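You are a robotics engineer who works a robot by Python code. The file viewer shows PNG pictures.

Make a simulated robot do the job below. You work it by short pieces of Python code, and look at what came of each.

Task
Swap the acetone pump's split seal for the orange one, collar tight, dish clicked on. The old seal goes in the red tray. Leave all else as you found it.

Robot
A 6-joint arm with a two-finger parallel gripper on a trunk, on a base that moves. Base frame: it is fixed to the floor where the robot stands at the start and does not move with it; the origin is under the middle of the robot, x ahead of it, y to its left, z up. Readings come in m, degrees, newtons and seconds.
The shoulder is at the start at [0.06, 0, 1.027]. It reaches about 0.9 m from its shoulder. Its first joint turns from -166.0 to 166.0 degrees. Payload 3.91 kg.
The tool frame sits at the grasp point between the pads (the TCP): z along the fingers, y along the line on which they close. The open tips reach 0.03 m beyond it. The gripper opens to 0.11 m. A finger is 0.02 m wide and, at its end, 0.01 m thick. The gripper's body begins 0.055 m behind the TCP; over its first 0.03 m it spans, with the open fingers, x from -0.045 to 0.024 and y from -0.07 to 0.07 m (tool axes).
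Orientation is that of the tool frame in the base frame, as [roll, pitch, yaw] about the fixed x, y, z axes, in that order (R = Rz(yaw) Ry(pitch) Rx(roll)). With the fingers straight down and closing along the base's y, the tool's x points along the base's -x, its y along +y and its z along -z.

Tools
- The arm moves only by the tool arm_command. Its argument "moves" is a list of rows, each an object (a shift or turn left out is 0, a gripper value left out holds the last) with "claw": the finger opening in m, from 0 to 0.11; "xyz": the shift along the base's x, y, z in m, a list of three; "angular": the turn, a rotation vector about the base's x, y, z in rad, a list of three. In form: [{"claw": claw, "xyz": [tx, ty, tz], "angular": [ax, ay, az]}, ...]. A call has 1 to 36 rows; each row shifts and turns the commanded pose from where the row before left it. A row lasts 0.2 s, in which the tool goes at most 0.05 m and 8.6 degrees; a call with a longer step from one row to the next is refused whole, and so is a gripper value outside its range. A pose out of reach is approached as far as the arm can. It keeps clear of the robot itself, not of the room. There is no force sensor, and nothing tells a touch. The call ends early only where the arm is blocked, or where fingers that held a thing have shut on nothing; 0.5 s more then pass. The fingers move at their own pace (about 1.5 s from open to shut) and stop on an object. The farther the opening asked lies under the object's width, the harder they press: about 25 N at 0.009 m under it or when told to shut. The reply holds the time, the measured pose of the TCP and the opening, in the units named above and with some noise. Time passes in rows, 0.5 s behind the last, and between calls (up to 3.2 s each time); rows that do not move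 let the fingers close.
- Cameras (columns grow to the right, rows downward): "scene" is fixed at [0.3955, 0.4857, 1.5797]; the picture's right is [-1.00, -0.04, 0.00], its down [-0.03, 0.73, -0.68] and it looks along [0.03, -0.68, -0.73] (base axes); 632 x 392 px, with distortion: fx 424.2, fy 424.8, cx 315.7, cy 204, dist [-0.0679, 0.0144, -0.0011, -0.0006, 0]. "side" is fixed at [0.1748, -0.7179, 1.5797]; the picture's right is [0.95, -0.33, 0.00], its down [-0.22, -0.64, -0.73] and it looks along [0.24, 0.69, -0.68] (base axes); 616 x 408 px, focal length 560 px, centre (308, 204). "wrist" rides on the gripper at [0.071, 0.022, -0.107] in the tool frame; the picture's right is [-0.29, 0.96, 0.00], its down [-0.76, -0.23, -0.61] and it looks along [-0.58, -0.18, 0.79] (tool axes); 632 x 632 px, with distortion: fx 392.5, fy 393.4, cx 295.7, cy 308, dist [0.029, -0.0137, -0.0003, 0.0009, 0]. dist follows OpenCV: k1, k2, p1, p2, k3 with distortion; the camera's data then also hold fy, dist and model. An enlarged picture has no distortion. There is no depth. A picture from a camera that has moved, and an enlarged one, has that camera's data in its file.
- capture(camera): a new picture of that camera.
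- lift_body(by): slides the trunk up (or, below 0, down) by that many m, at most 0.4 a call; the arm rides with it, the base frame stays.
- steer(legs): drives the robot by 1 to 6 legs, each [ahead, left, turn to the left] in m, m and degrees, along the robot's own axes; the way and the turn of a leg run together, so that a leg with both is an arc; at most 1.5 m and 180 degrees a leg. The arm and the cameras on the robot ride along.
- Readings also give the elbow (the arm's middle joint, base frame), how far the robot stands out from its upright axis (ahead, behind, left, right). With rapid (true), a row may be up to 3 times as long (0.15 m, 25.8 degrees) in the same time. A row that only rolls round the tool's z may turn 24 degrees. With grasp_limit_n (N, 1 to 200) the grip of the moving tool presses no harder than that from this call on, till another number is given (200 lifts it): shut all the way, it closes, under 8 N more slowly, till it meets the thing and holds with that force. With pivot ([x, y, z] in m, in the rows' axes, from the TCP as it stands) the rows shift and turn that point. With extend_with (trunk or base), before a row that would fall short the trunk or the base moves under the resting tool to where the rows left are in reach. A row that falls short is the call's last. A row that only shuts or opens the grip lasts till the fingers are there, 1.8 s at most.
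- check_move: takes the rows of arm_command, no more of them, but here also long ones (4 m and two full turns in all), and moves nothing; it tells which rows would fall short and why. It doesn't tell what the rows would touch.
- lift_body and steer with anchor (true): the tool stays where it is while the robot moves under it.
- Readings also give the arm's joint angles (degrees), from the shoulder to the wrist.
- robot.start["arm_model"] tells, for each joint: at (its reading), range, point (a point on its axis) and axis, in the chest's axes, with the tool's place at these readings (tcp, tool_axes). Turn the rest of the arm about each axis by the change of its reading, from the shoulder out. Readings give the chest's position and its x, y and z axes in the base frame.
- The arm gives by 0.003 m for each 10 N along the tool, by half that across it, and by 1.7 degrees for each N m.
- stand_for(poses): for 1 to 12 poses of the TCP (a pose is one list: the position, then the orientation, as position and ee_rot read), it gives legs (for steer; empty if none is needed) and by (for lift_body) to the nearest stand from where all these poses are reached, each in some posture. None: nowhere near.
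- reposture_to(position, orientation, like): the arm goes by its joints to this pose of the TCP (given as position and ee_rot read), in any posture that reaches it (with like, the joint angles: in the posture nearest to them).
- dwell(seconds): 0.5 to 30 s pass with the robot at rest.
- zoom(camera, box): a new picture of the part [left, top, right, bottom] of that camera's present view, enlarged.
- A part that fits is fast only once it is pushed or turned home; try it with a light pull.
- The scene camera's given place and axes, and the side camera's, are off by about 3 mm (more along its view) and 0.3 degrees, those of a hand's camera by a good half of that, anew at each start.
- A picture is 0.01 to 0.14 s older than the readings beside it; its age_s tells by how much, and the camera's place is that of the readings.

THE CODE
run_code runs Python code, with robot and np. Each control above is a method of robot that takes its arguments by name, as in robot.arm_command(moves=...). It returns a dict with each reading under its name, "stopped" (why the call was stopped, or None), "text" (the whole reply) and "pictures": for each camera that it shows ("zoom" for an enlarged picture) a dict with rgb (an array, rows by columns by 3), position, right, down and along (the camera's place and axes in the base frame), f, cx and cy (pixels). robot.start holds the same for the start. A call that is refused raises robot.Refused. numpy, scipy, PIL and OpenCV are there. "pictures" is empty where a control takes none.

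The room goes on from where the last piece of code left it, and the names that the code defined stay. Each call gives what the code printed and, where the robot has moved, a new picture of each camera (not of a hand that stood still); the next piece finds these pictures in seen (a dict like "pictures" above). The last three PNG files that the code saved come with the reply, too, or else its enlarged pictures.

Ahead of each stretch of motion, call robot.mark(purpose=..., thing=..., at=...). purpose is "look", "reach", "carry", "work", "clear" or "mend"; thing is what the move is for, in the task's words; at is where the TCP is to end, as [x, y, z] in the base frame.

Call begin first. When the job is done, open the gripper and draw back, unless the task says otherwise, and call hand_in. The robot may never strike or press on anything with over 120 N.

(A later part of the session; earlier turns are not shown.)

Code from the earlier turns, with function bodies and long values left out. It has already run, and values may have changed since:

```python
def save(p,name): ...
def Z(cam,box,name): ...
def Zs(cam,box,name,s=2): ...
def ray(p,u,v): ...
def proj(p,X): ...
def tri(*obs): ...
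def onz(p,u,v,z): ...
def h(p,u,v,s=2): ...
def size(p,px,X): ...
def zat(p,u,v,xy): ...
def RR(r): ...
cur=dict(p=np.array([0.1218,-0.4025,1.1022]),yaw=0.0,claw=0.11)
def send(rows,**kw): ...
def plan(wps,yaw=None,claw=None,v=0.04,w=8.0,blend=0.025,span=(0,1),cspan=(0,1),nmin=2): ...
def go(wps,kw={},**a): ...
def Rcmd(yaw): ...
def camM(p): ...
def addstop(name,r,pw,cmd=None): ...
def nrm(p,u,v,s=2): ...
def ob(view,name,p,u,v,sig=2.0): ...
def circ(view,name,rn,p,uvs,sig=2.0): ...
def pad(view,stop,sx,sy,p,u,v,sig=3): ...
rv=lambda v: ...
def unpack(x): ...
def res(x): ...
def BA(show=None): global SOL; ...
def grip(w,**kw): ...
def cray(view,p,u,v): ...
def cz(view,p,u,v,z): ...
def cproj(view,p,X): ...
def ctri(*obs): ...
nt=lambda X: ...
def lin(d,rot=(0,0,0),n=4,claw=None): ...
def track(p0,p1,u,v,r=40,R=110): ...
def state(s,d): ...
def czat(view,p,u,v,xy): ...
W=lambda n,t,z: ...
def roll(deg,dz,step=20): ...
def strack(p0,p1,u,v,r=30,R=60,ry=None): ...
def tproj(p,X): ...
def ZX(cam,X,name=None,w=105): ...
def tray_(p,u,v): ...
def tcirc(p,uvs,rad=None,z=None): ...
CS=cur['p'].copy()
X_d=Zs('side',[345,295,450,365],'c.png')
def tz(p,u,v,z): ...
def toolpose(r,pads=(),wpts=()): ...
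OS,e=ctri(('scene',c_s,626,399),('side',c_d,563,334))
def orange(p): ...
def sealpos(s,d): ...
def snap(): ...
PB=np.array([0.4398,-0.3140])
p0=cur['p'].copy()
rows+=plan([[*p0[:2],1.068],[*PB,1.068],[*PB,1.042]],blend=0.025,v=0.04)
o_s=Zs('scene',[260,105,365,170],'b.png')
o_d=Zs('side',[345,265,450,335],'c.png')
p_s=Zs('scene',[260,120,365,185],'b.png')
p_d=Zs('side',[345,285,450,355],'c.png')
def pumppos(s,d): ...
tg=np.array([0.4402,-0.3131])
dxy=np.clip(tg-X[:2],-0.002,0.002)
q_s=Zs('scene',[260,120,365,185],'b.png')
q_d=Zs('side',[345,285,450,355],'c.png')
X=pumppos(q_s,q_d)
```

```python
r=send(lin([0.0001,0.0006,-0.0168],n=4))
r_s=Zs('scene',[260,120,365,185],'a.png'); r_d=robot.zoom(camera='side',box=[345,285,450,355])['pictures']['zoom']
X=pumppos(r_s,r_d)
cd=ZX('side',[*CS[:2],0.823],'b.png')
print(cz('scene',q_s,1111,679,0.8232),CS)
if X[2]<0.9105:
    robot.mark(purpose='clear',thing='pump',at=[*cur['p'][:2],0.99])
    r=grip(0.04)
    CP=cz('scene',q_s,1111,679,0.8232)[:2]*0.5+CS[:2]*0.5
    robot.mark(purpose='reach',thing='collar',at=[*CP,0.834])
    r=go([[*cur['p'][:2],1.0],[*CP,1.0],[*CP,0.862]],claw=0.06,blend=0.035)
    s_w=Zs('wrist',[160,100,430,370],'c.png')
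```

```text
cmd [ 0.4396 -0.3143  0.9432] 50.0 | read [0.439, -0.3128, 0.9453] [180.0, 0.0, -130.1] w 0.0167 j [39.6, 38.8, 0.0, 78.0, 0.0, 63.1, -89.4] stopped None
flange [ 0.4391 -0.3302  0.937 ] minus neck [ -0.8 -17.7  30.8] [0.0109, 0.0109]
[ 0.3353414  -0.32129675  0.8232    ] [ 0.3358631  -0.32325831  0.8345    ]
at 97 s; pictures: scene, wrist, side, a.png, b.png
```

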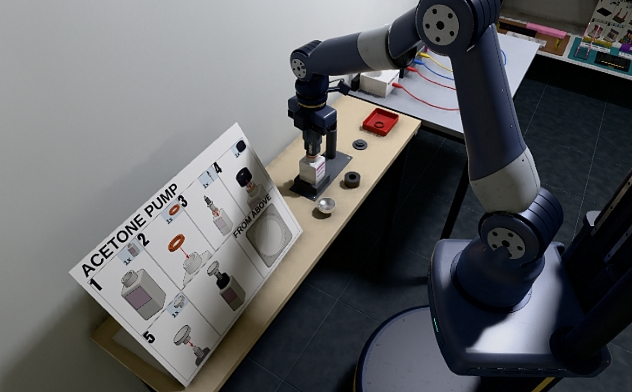

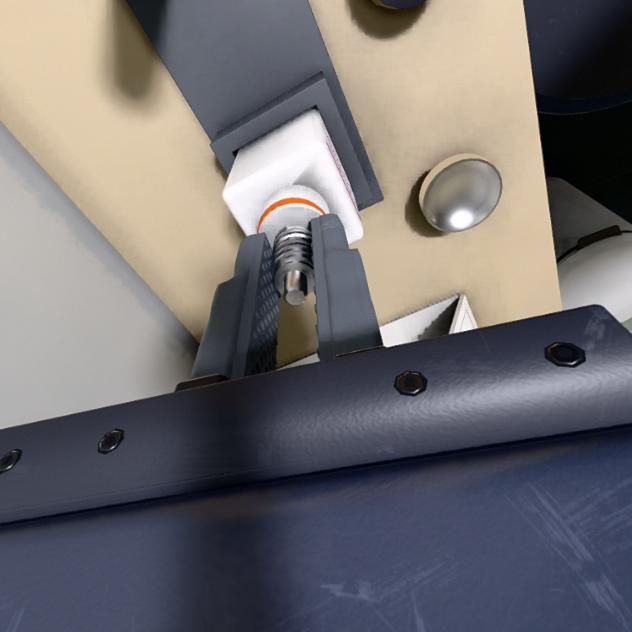

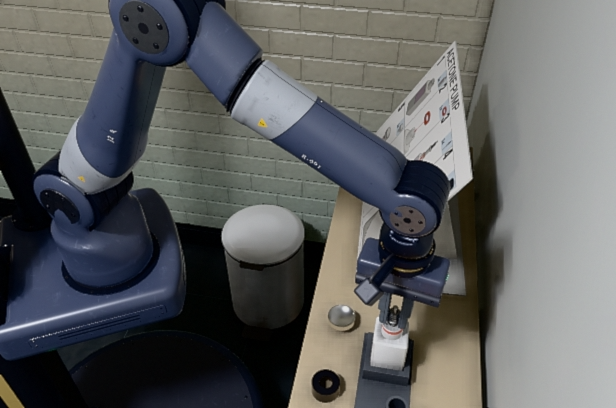

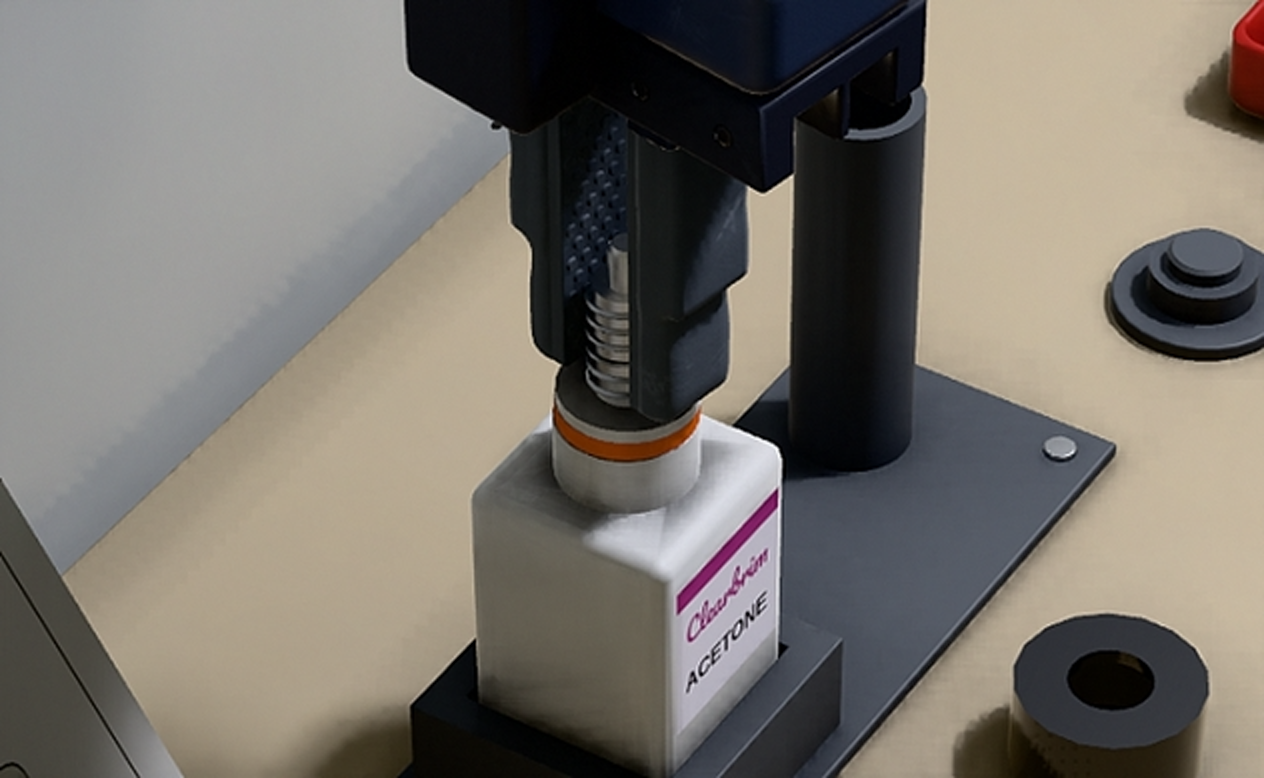

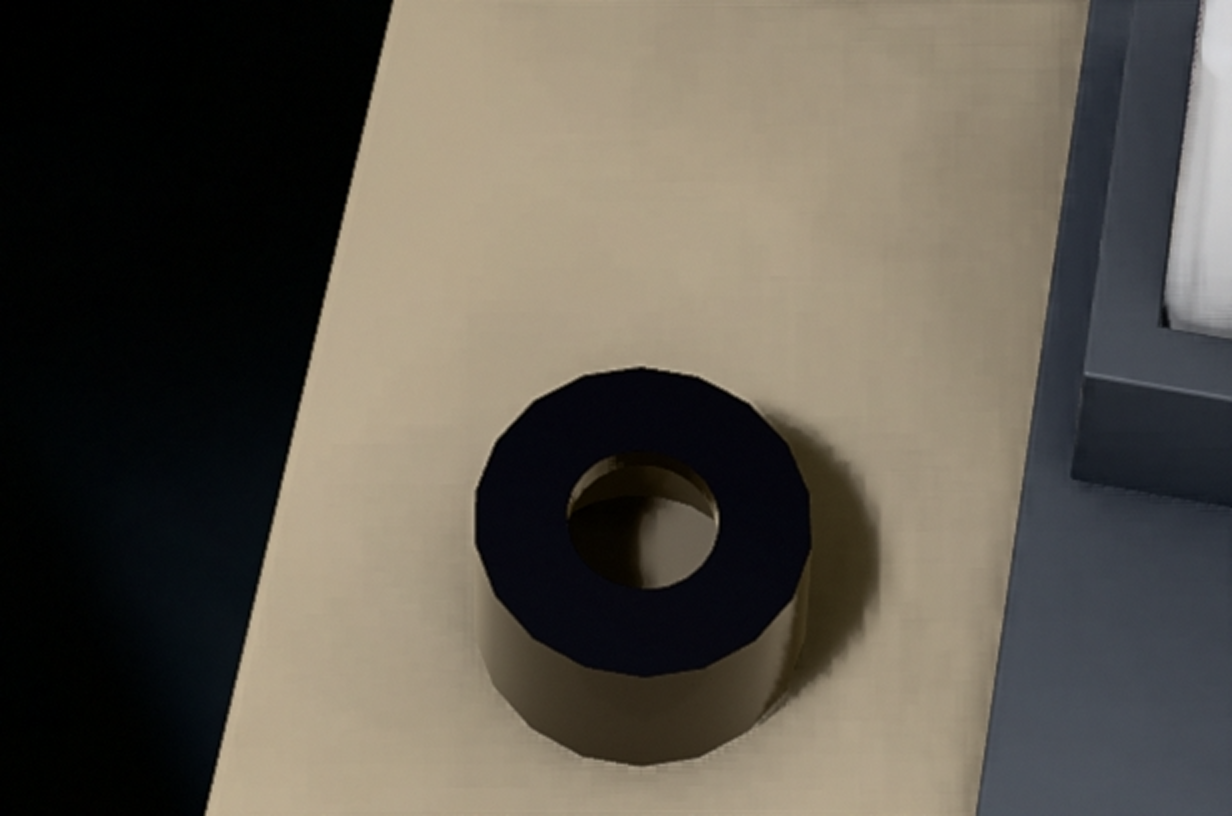

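```python
CP,e=ctri(('scene',r_s,1111,679),('side',cd,643,521)); print(CP,e)
robot.mark(purpose='clear',thing='pump',at=[*cur['p'][:2],0.99])
r=grip(0.04)
s_w0=Zs('wrist',[200,130,400,330],'a.png')
robot.mark(purpose='reach',thing='collar',at=[*CP[:2],0.834])
c2=CP[:2]+[0,-0.0007]
r=go([[*cur['p'][:2],1.0],[*c2,1.0],[*c2,CP[2]+0.009]],claw=0.06,blend=0.035)
s_w=Zs('wrist',[160,100,430,370],'b.png'); s_s=Zs('scene',[260,120,365,185],'c.png')
```

```text
[ 0.3351 -0.3233  0.8213] [0.0001, 0.0001]
cmd [ 0.4396 -0.3143  0.9432] 50.0 | read [0.4393, -0.3122, 0.944] [179.9, 0.0, -130.1] w 0.0401 j [39.6, 39.0, 0.0, 78.1, 0.0, 63.0, -89.4] stopped None
cmd [ 0.3351 -0.324   0.8303] 50.0 | read [0.3342, -0.3239, 0.8302] [179.9, 0.0, -130.1] w 0.0602 j [49.7, 43.5, 0.0, 96.2, 0.0, 40.4, -99.6] stopped None
at 100 s; pictures: scene, wrist, side, a.png, b.png, c.png
```

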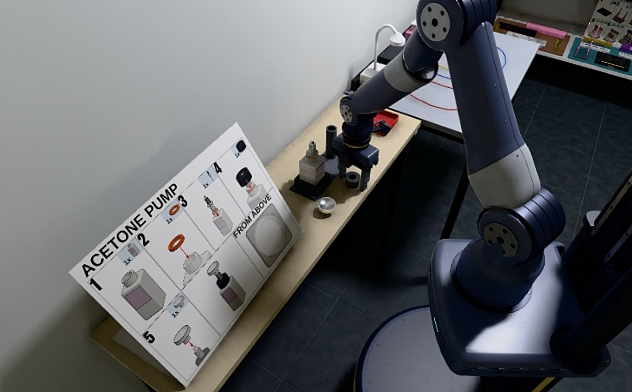

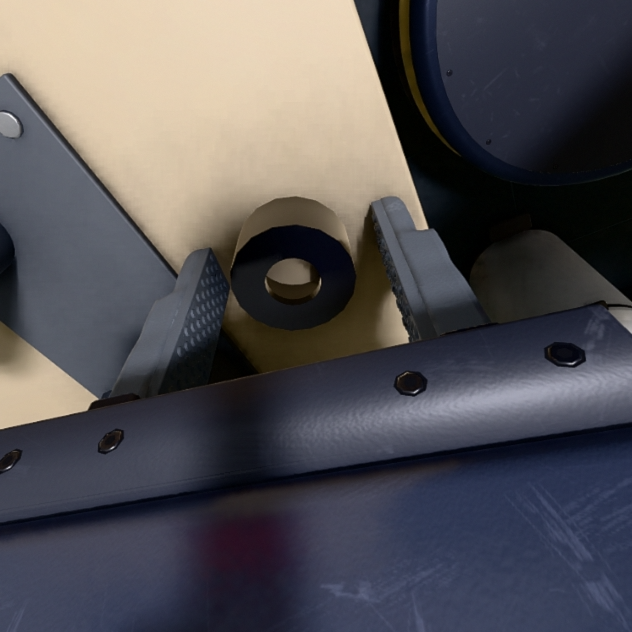

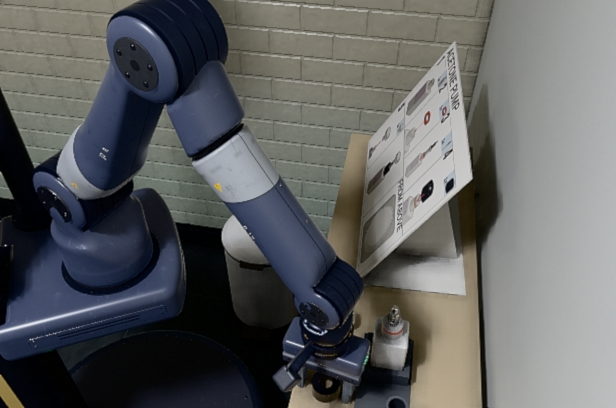

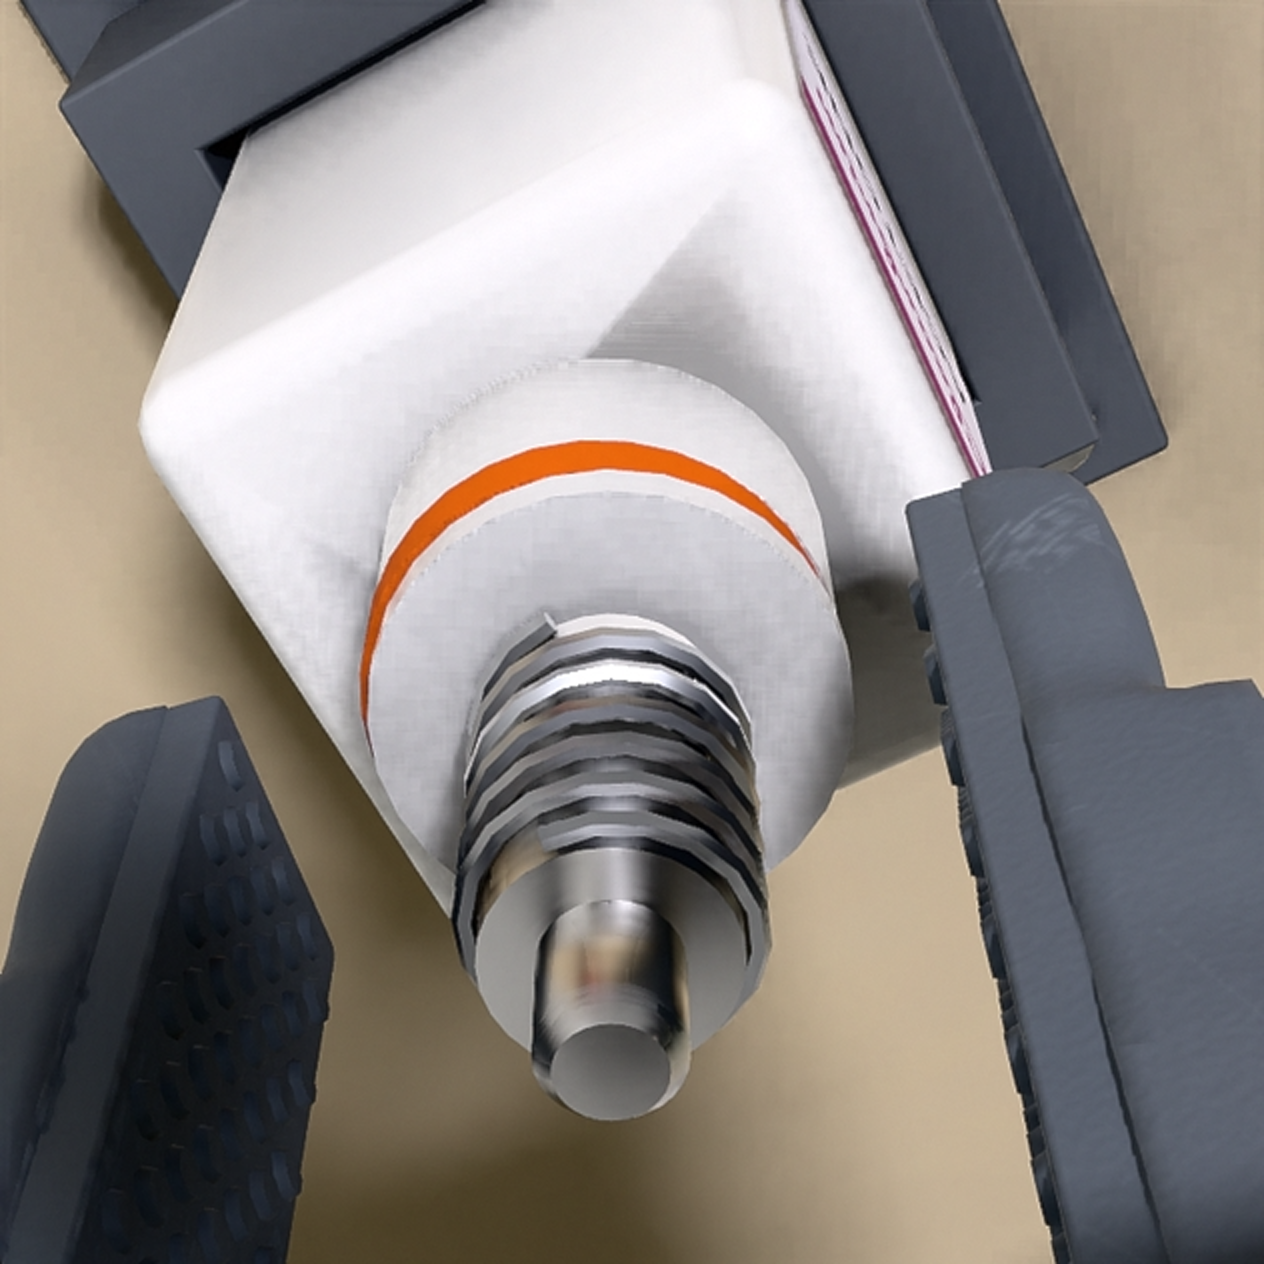

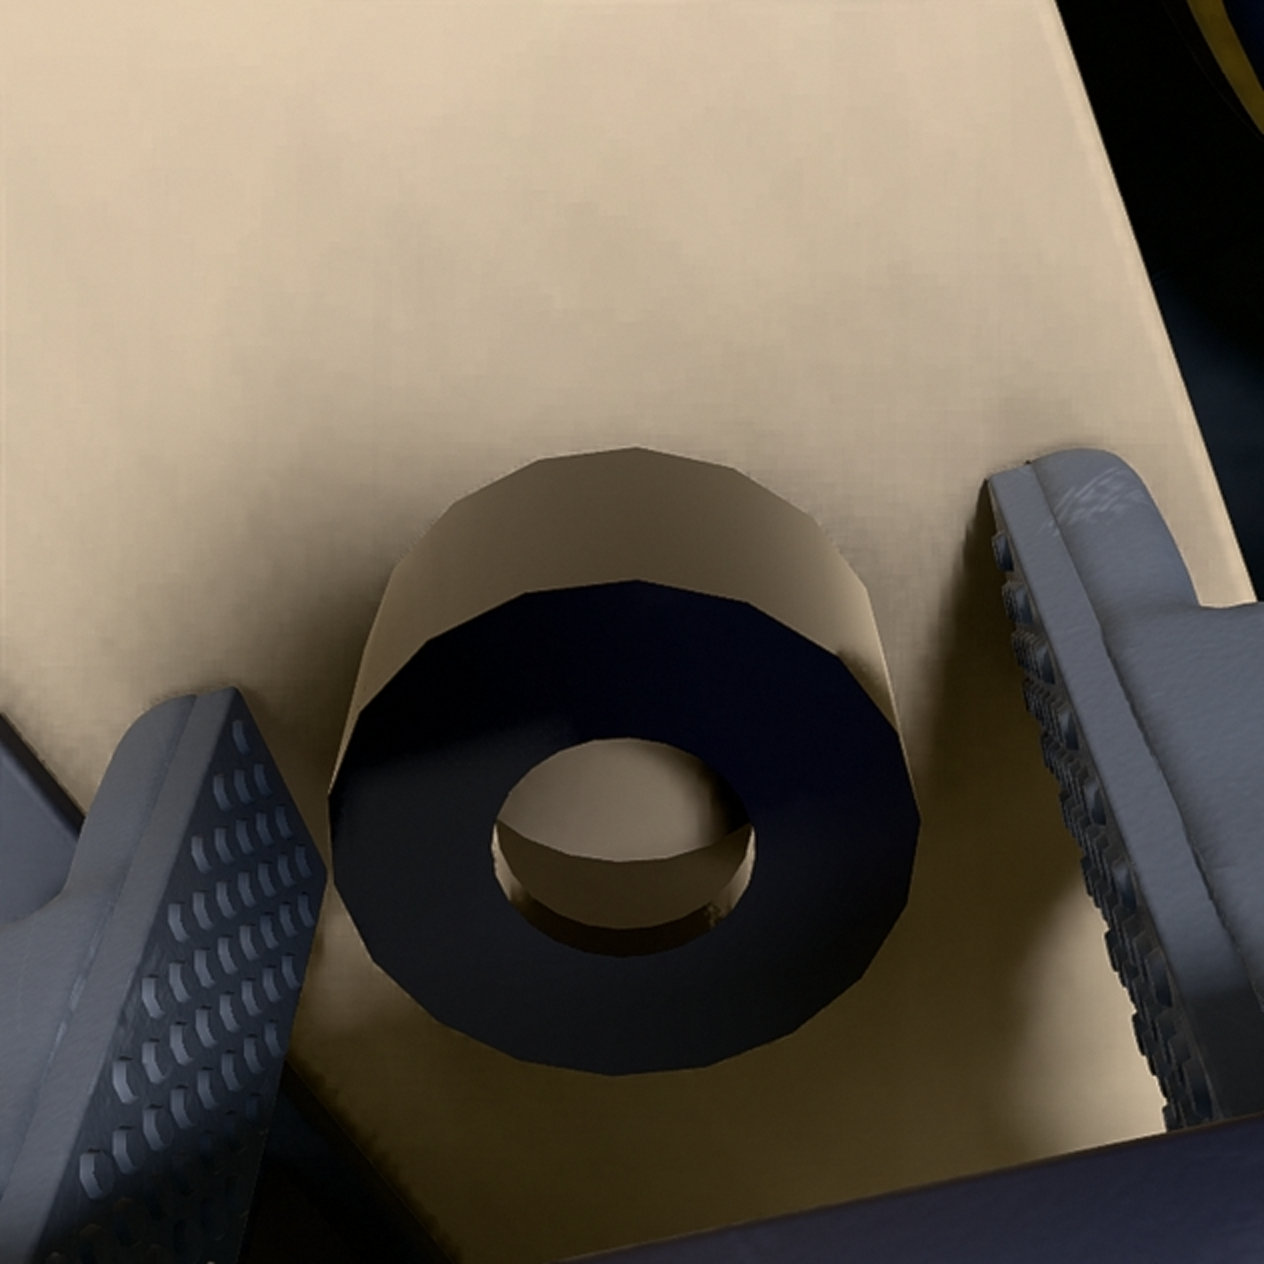

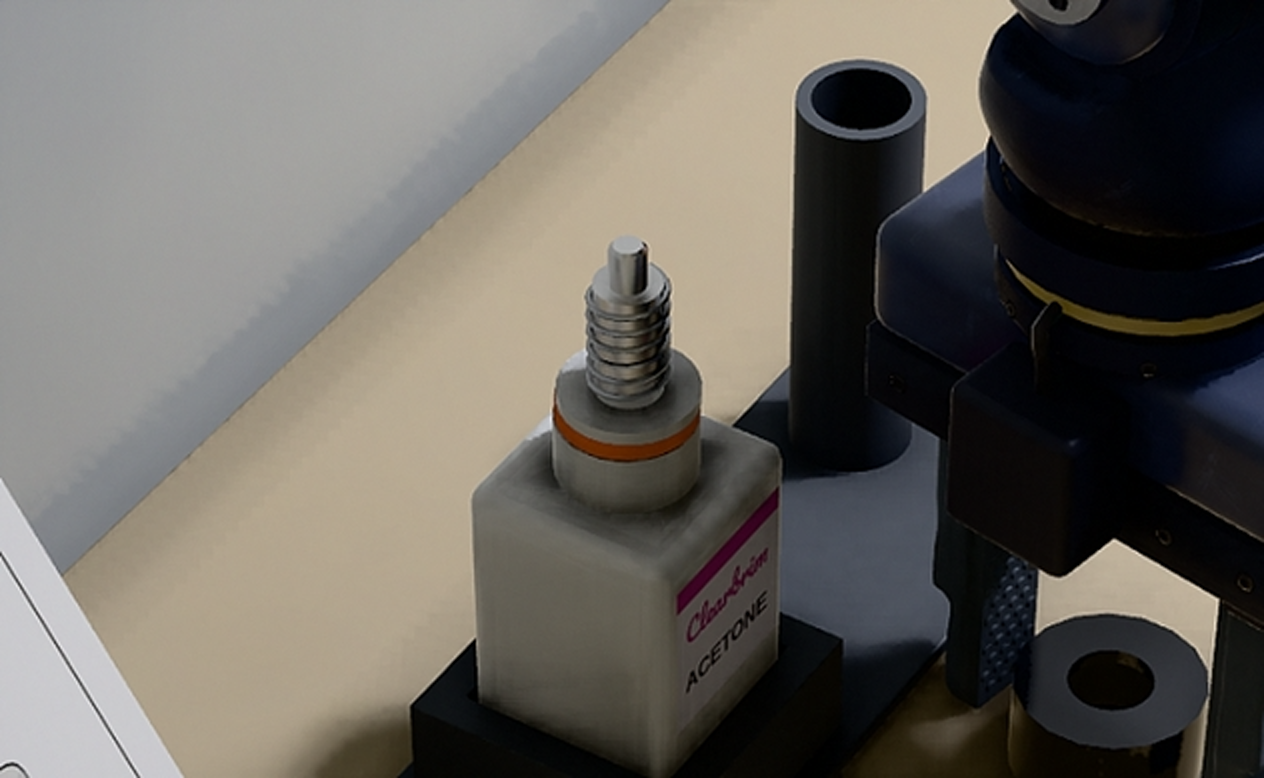

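```python
q,e=tcirc(s_w,[(637,579),(748,602),(838,656),(899,736),(921,821),(908,904),(862,980),(791,1035),(706,1067),(612,1076),(519,1059),(438,1021),(373,962),(335,883),(328,799),(358,714),(426,640),(525,593)],rad=0.0215);print(q,e)
sd2=robot.zoom(camera='side',box=[345,295,450,365])['pictures']['zoom']; b=strack(X_d,sd2,598,150,45,30)
ST,e=ctri(('scene',s_s,628,244),('side',sd2,*(b+[598,138])));print('stem',ST,e)
d=Rcmd(50)@np.array([0.6*q[0],0.6*q[1],0])*1e-3+[0,0,0.002]
r=send([dict(xyz=d.tolist(),claw=0.05),dict(claw=0.0)])
t_w0=Zs('wrist',[160,100,430,370],'a.png')
robot.mark(purpose='carry',thing='collar',at=[*ST[:2],0.928])
c3=ST[:2]+[0,-0.0012]
r=go([[*cur['p'][:2],1.005],[*c3,1.005],[*c3,0.967]],blend=0.03)
t_w=Zs('wrist',[160,100,430,370],'a.png'); t_s=Zs('scene',[260,110,365,175],'b.png'); t_d=Zs('side',[345,285,450,355],'c.png')
```

```text
[-0.8  -0.89  7.43] 0.1
stem [ 0.4389 -0.3142  0.9449] [0.0004, 0.0004]
cmd [ 0.3358 -0.324   0.8323] 50.0 | read [0.3351, -0.3237, 0.8319] [179.8, 0.0, -130.1] w 0.0418 j [49.6, 43.4, 0.0, 95.9, 0.0, 40.8, -99.4] stopped None
cmd [ 0.4389 -0.3154  0.967 ] 50.0 | read [0.4422, -0.3149, 0.9683] [179.9, 0.0, -130.1] w 0.0418 j [39.5, 37.5, 0.0, 75.9, 0.0, 66.7, -89.4] stopped None
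at 103 s; pictures: scene, wrist, side, a.png, b.png, c.png
```

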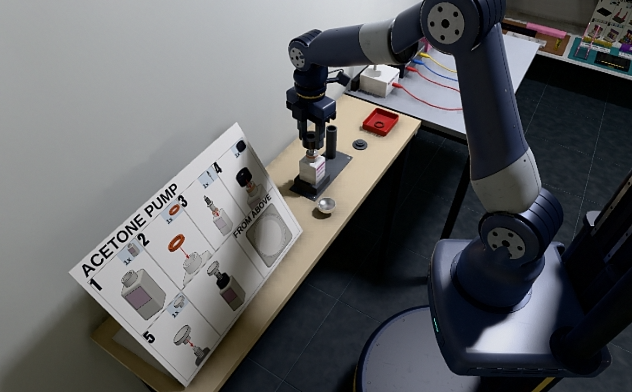

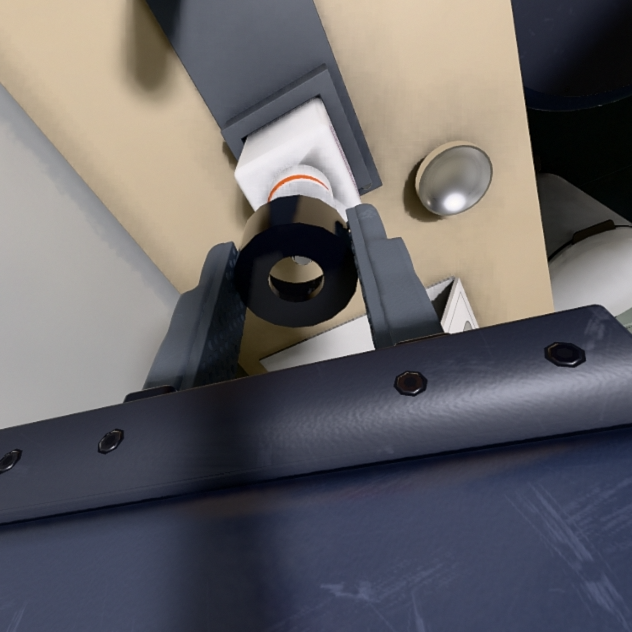

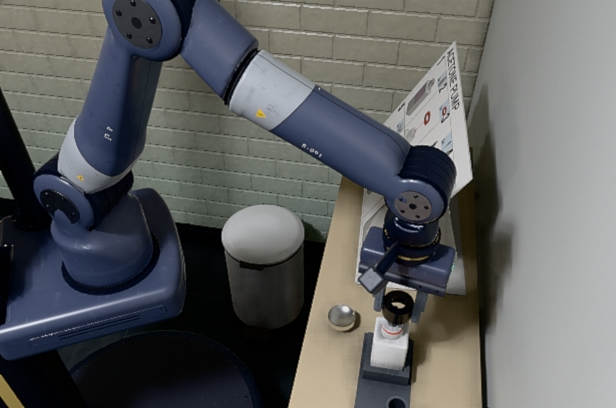

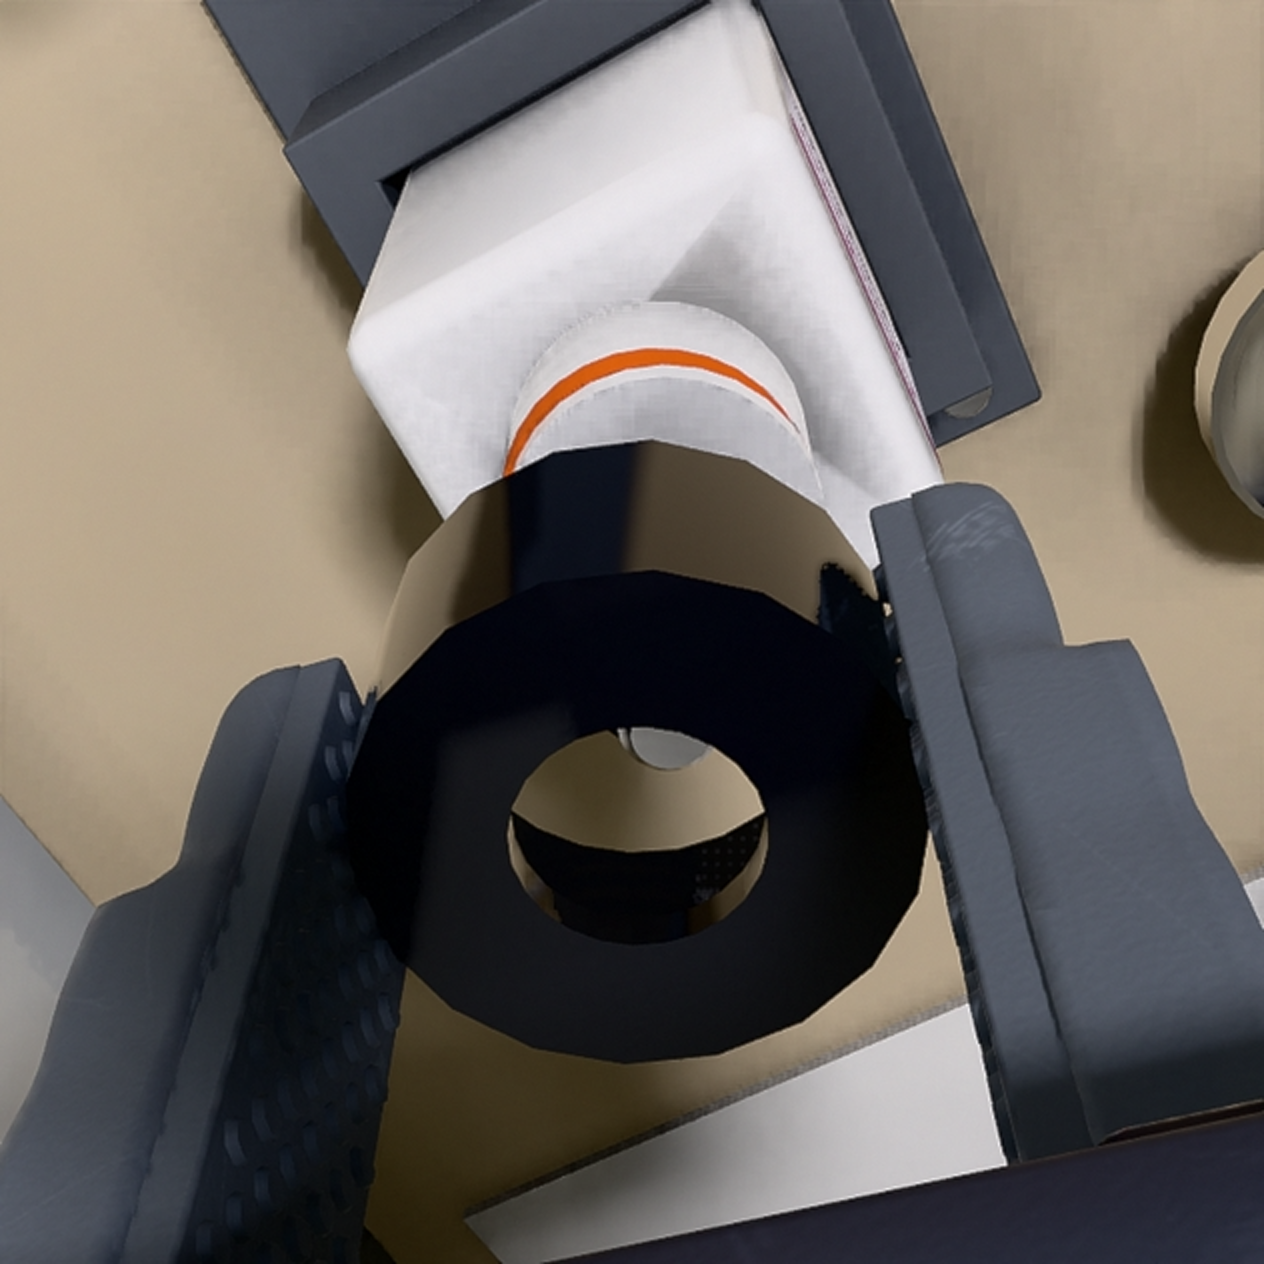

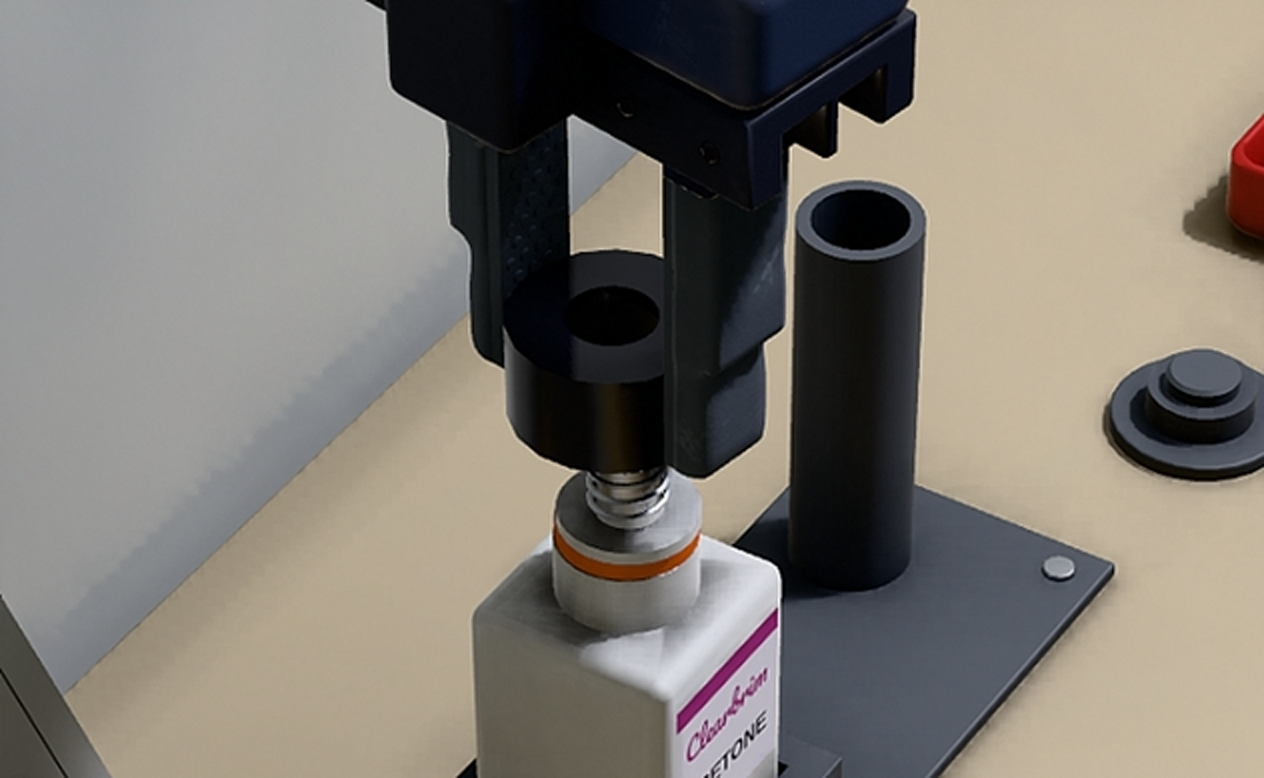

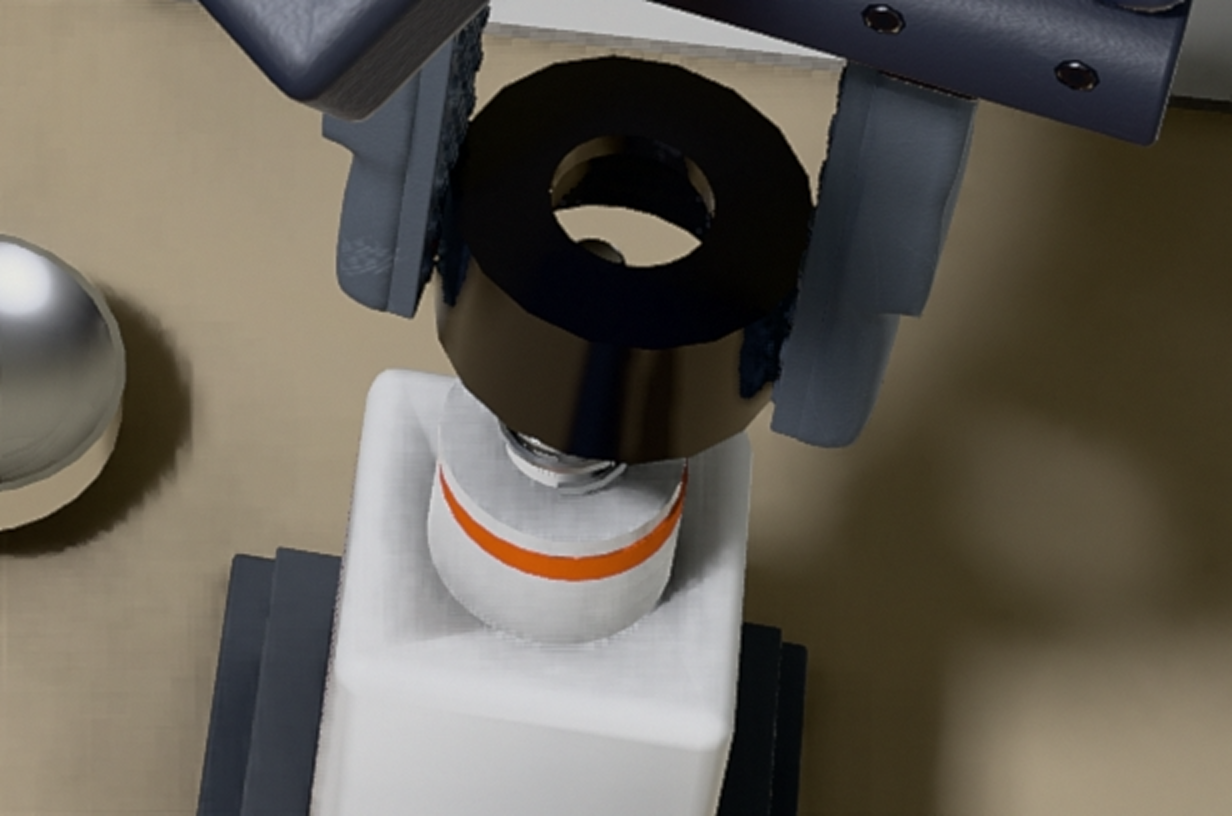

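```python
ST,e=ctri(('scene',s_s,628,244),('side',t_d,598,259));print('stem',ST,e)
X,e=ctri(('scene',t_s,612,316),('side',t_d,633,201));print('collar',X,e)
d=ST[:2]-X[:2]; print(d)
r=send(lin([0.4*d[0],0.8*d[1],-0.0155],n=4))
u_w=Zs('wrist',[160,100,430,370],'a.png'); u_s=Zs('scene',[260,110,365,175],'b.png'); u_d=Zs('side',[345,285,450,355],'c.png')
```

```text
stem [ 0.4395 -0.3131  0.946 ] [0.0002, 0.0002]
collar [ 0.4424 -0.314   0.9572] [0.0001, 0.0001]
[-0.0029  0.0009]
cmd [ 0.4377 -0.3147  0.9515] 50.0 | read [0.4387, -0.3127, 0.953] [179.9, 0.0, -130.1] w 0.0418 j [39.6, 38.1, 0.0, 77.8, 0.0, 64.1, -89.5] stopped None
at 105 s; pictures: scene, wrist, side, a.png, b.png, c.png
```

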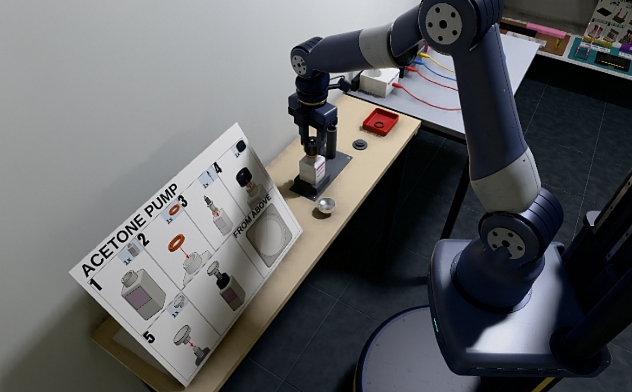

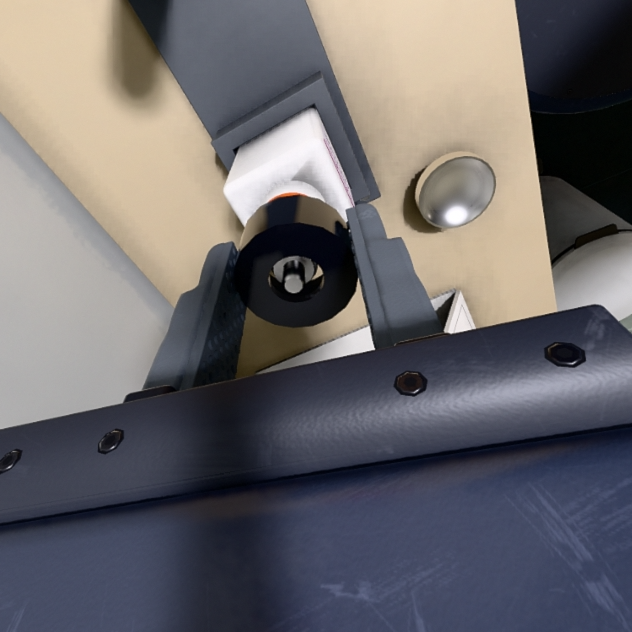

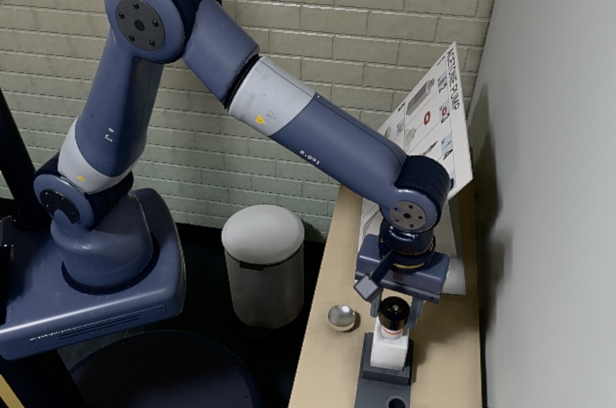

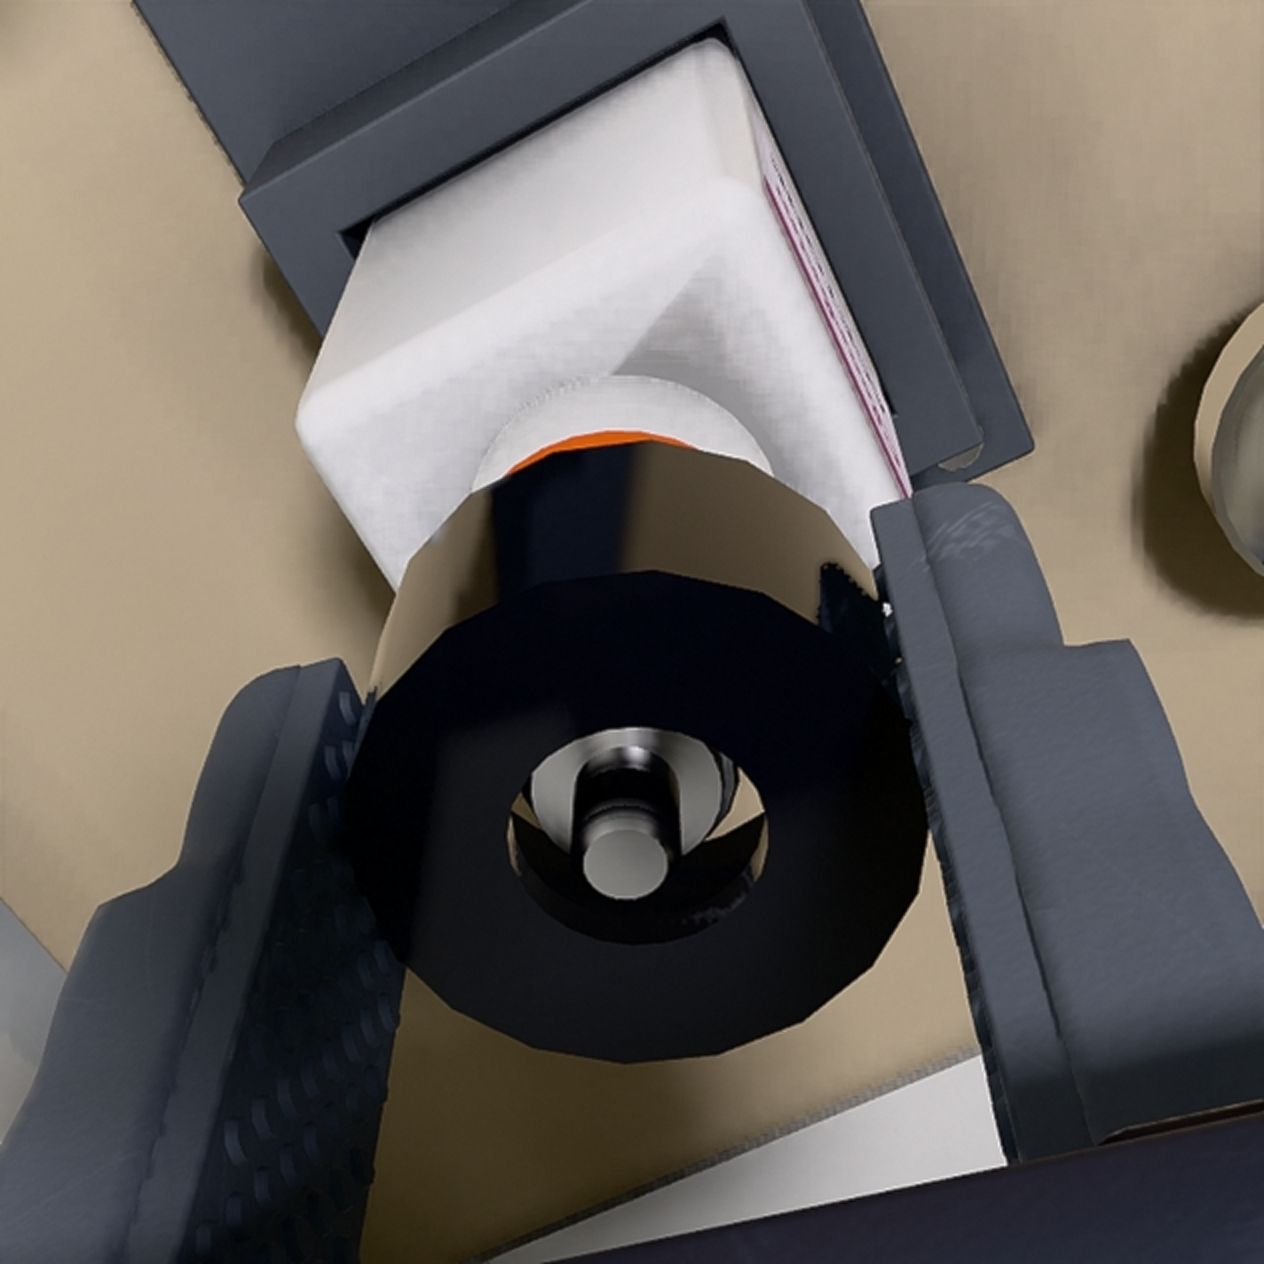

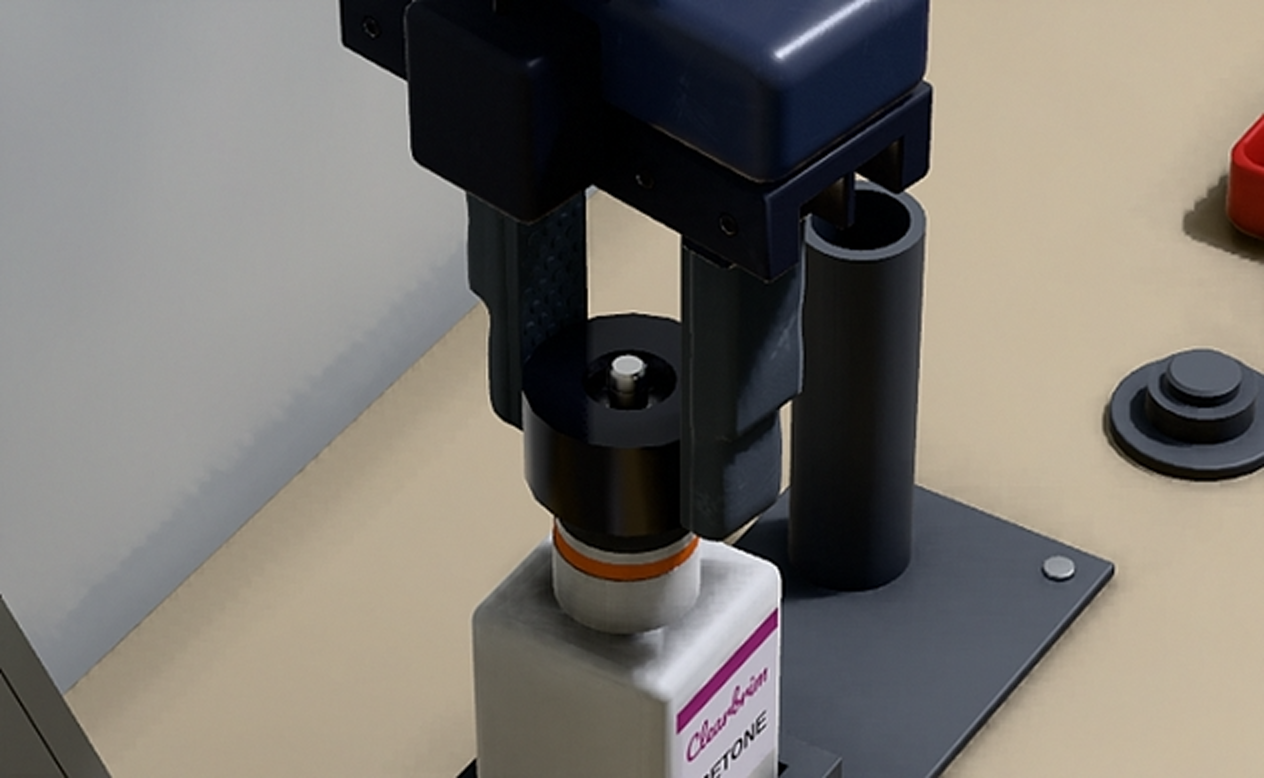

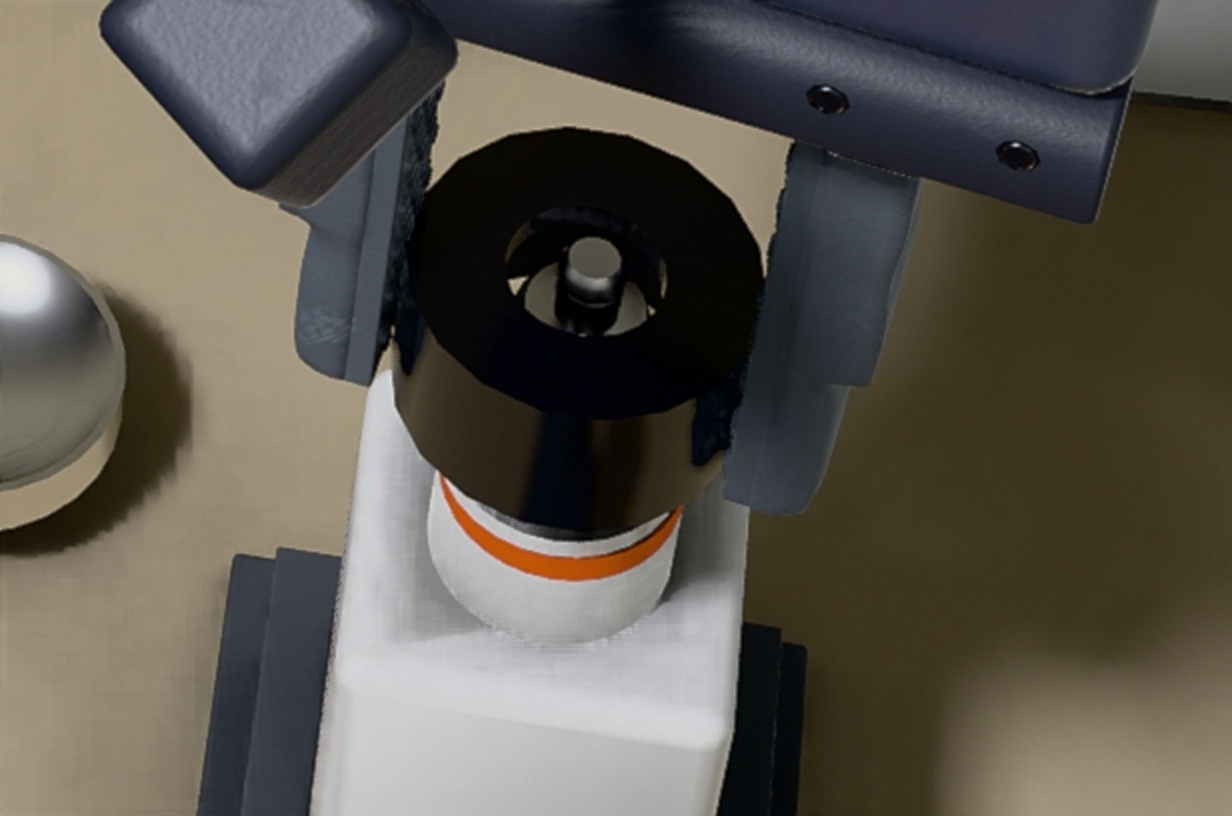

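```python
ST,e=ctri(('scene',u_s,628,365),('side',u_d,594,257));print('stem',ST,e)
X,e=ctri(('scene',u_s,630,380),('side',u_d,587,272));print('collar',X,e)
d=np.array([0.4396,-0.3128])-X[:2]
r=send(lin([d[0],d[1],-0.002],n=1)+lin([0,0,-0.015],n=4))
v_w=Zs('wrist',[160,100,430,370],'a.png'); v_s=Zs('scene',[260,120,365,185],'b.png'); v_d=Zs('side',[345,285,450,355],'c.png')
```

```text
stem [ 0.4393 -0.3127  0.946 ] [0.0001, 0.0001]
collar [ 0.4389 -0.3123  0.9426] [0.0001, 0.0001]
cmd [ 0.4384 -0.3152  0.9345] 50.0 | read [0.4375, -0.3129, 0.9346] [179.9, 0.0, -130.1] w 0.0418 j [39.7, 39.6, 0.0, 78.6, 0.0, 61.9, -89.6] stopped None
at 106 s; pictures: scene, wrist, side, a.png, b.png, c.png
```

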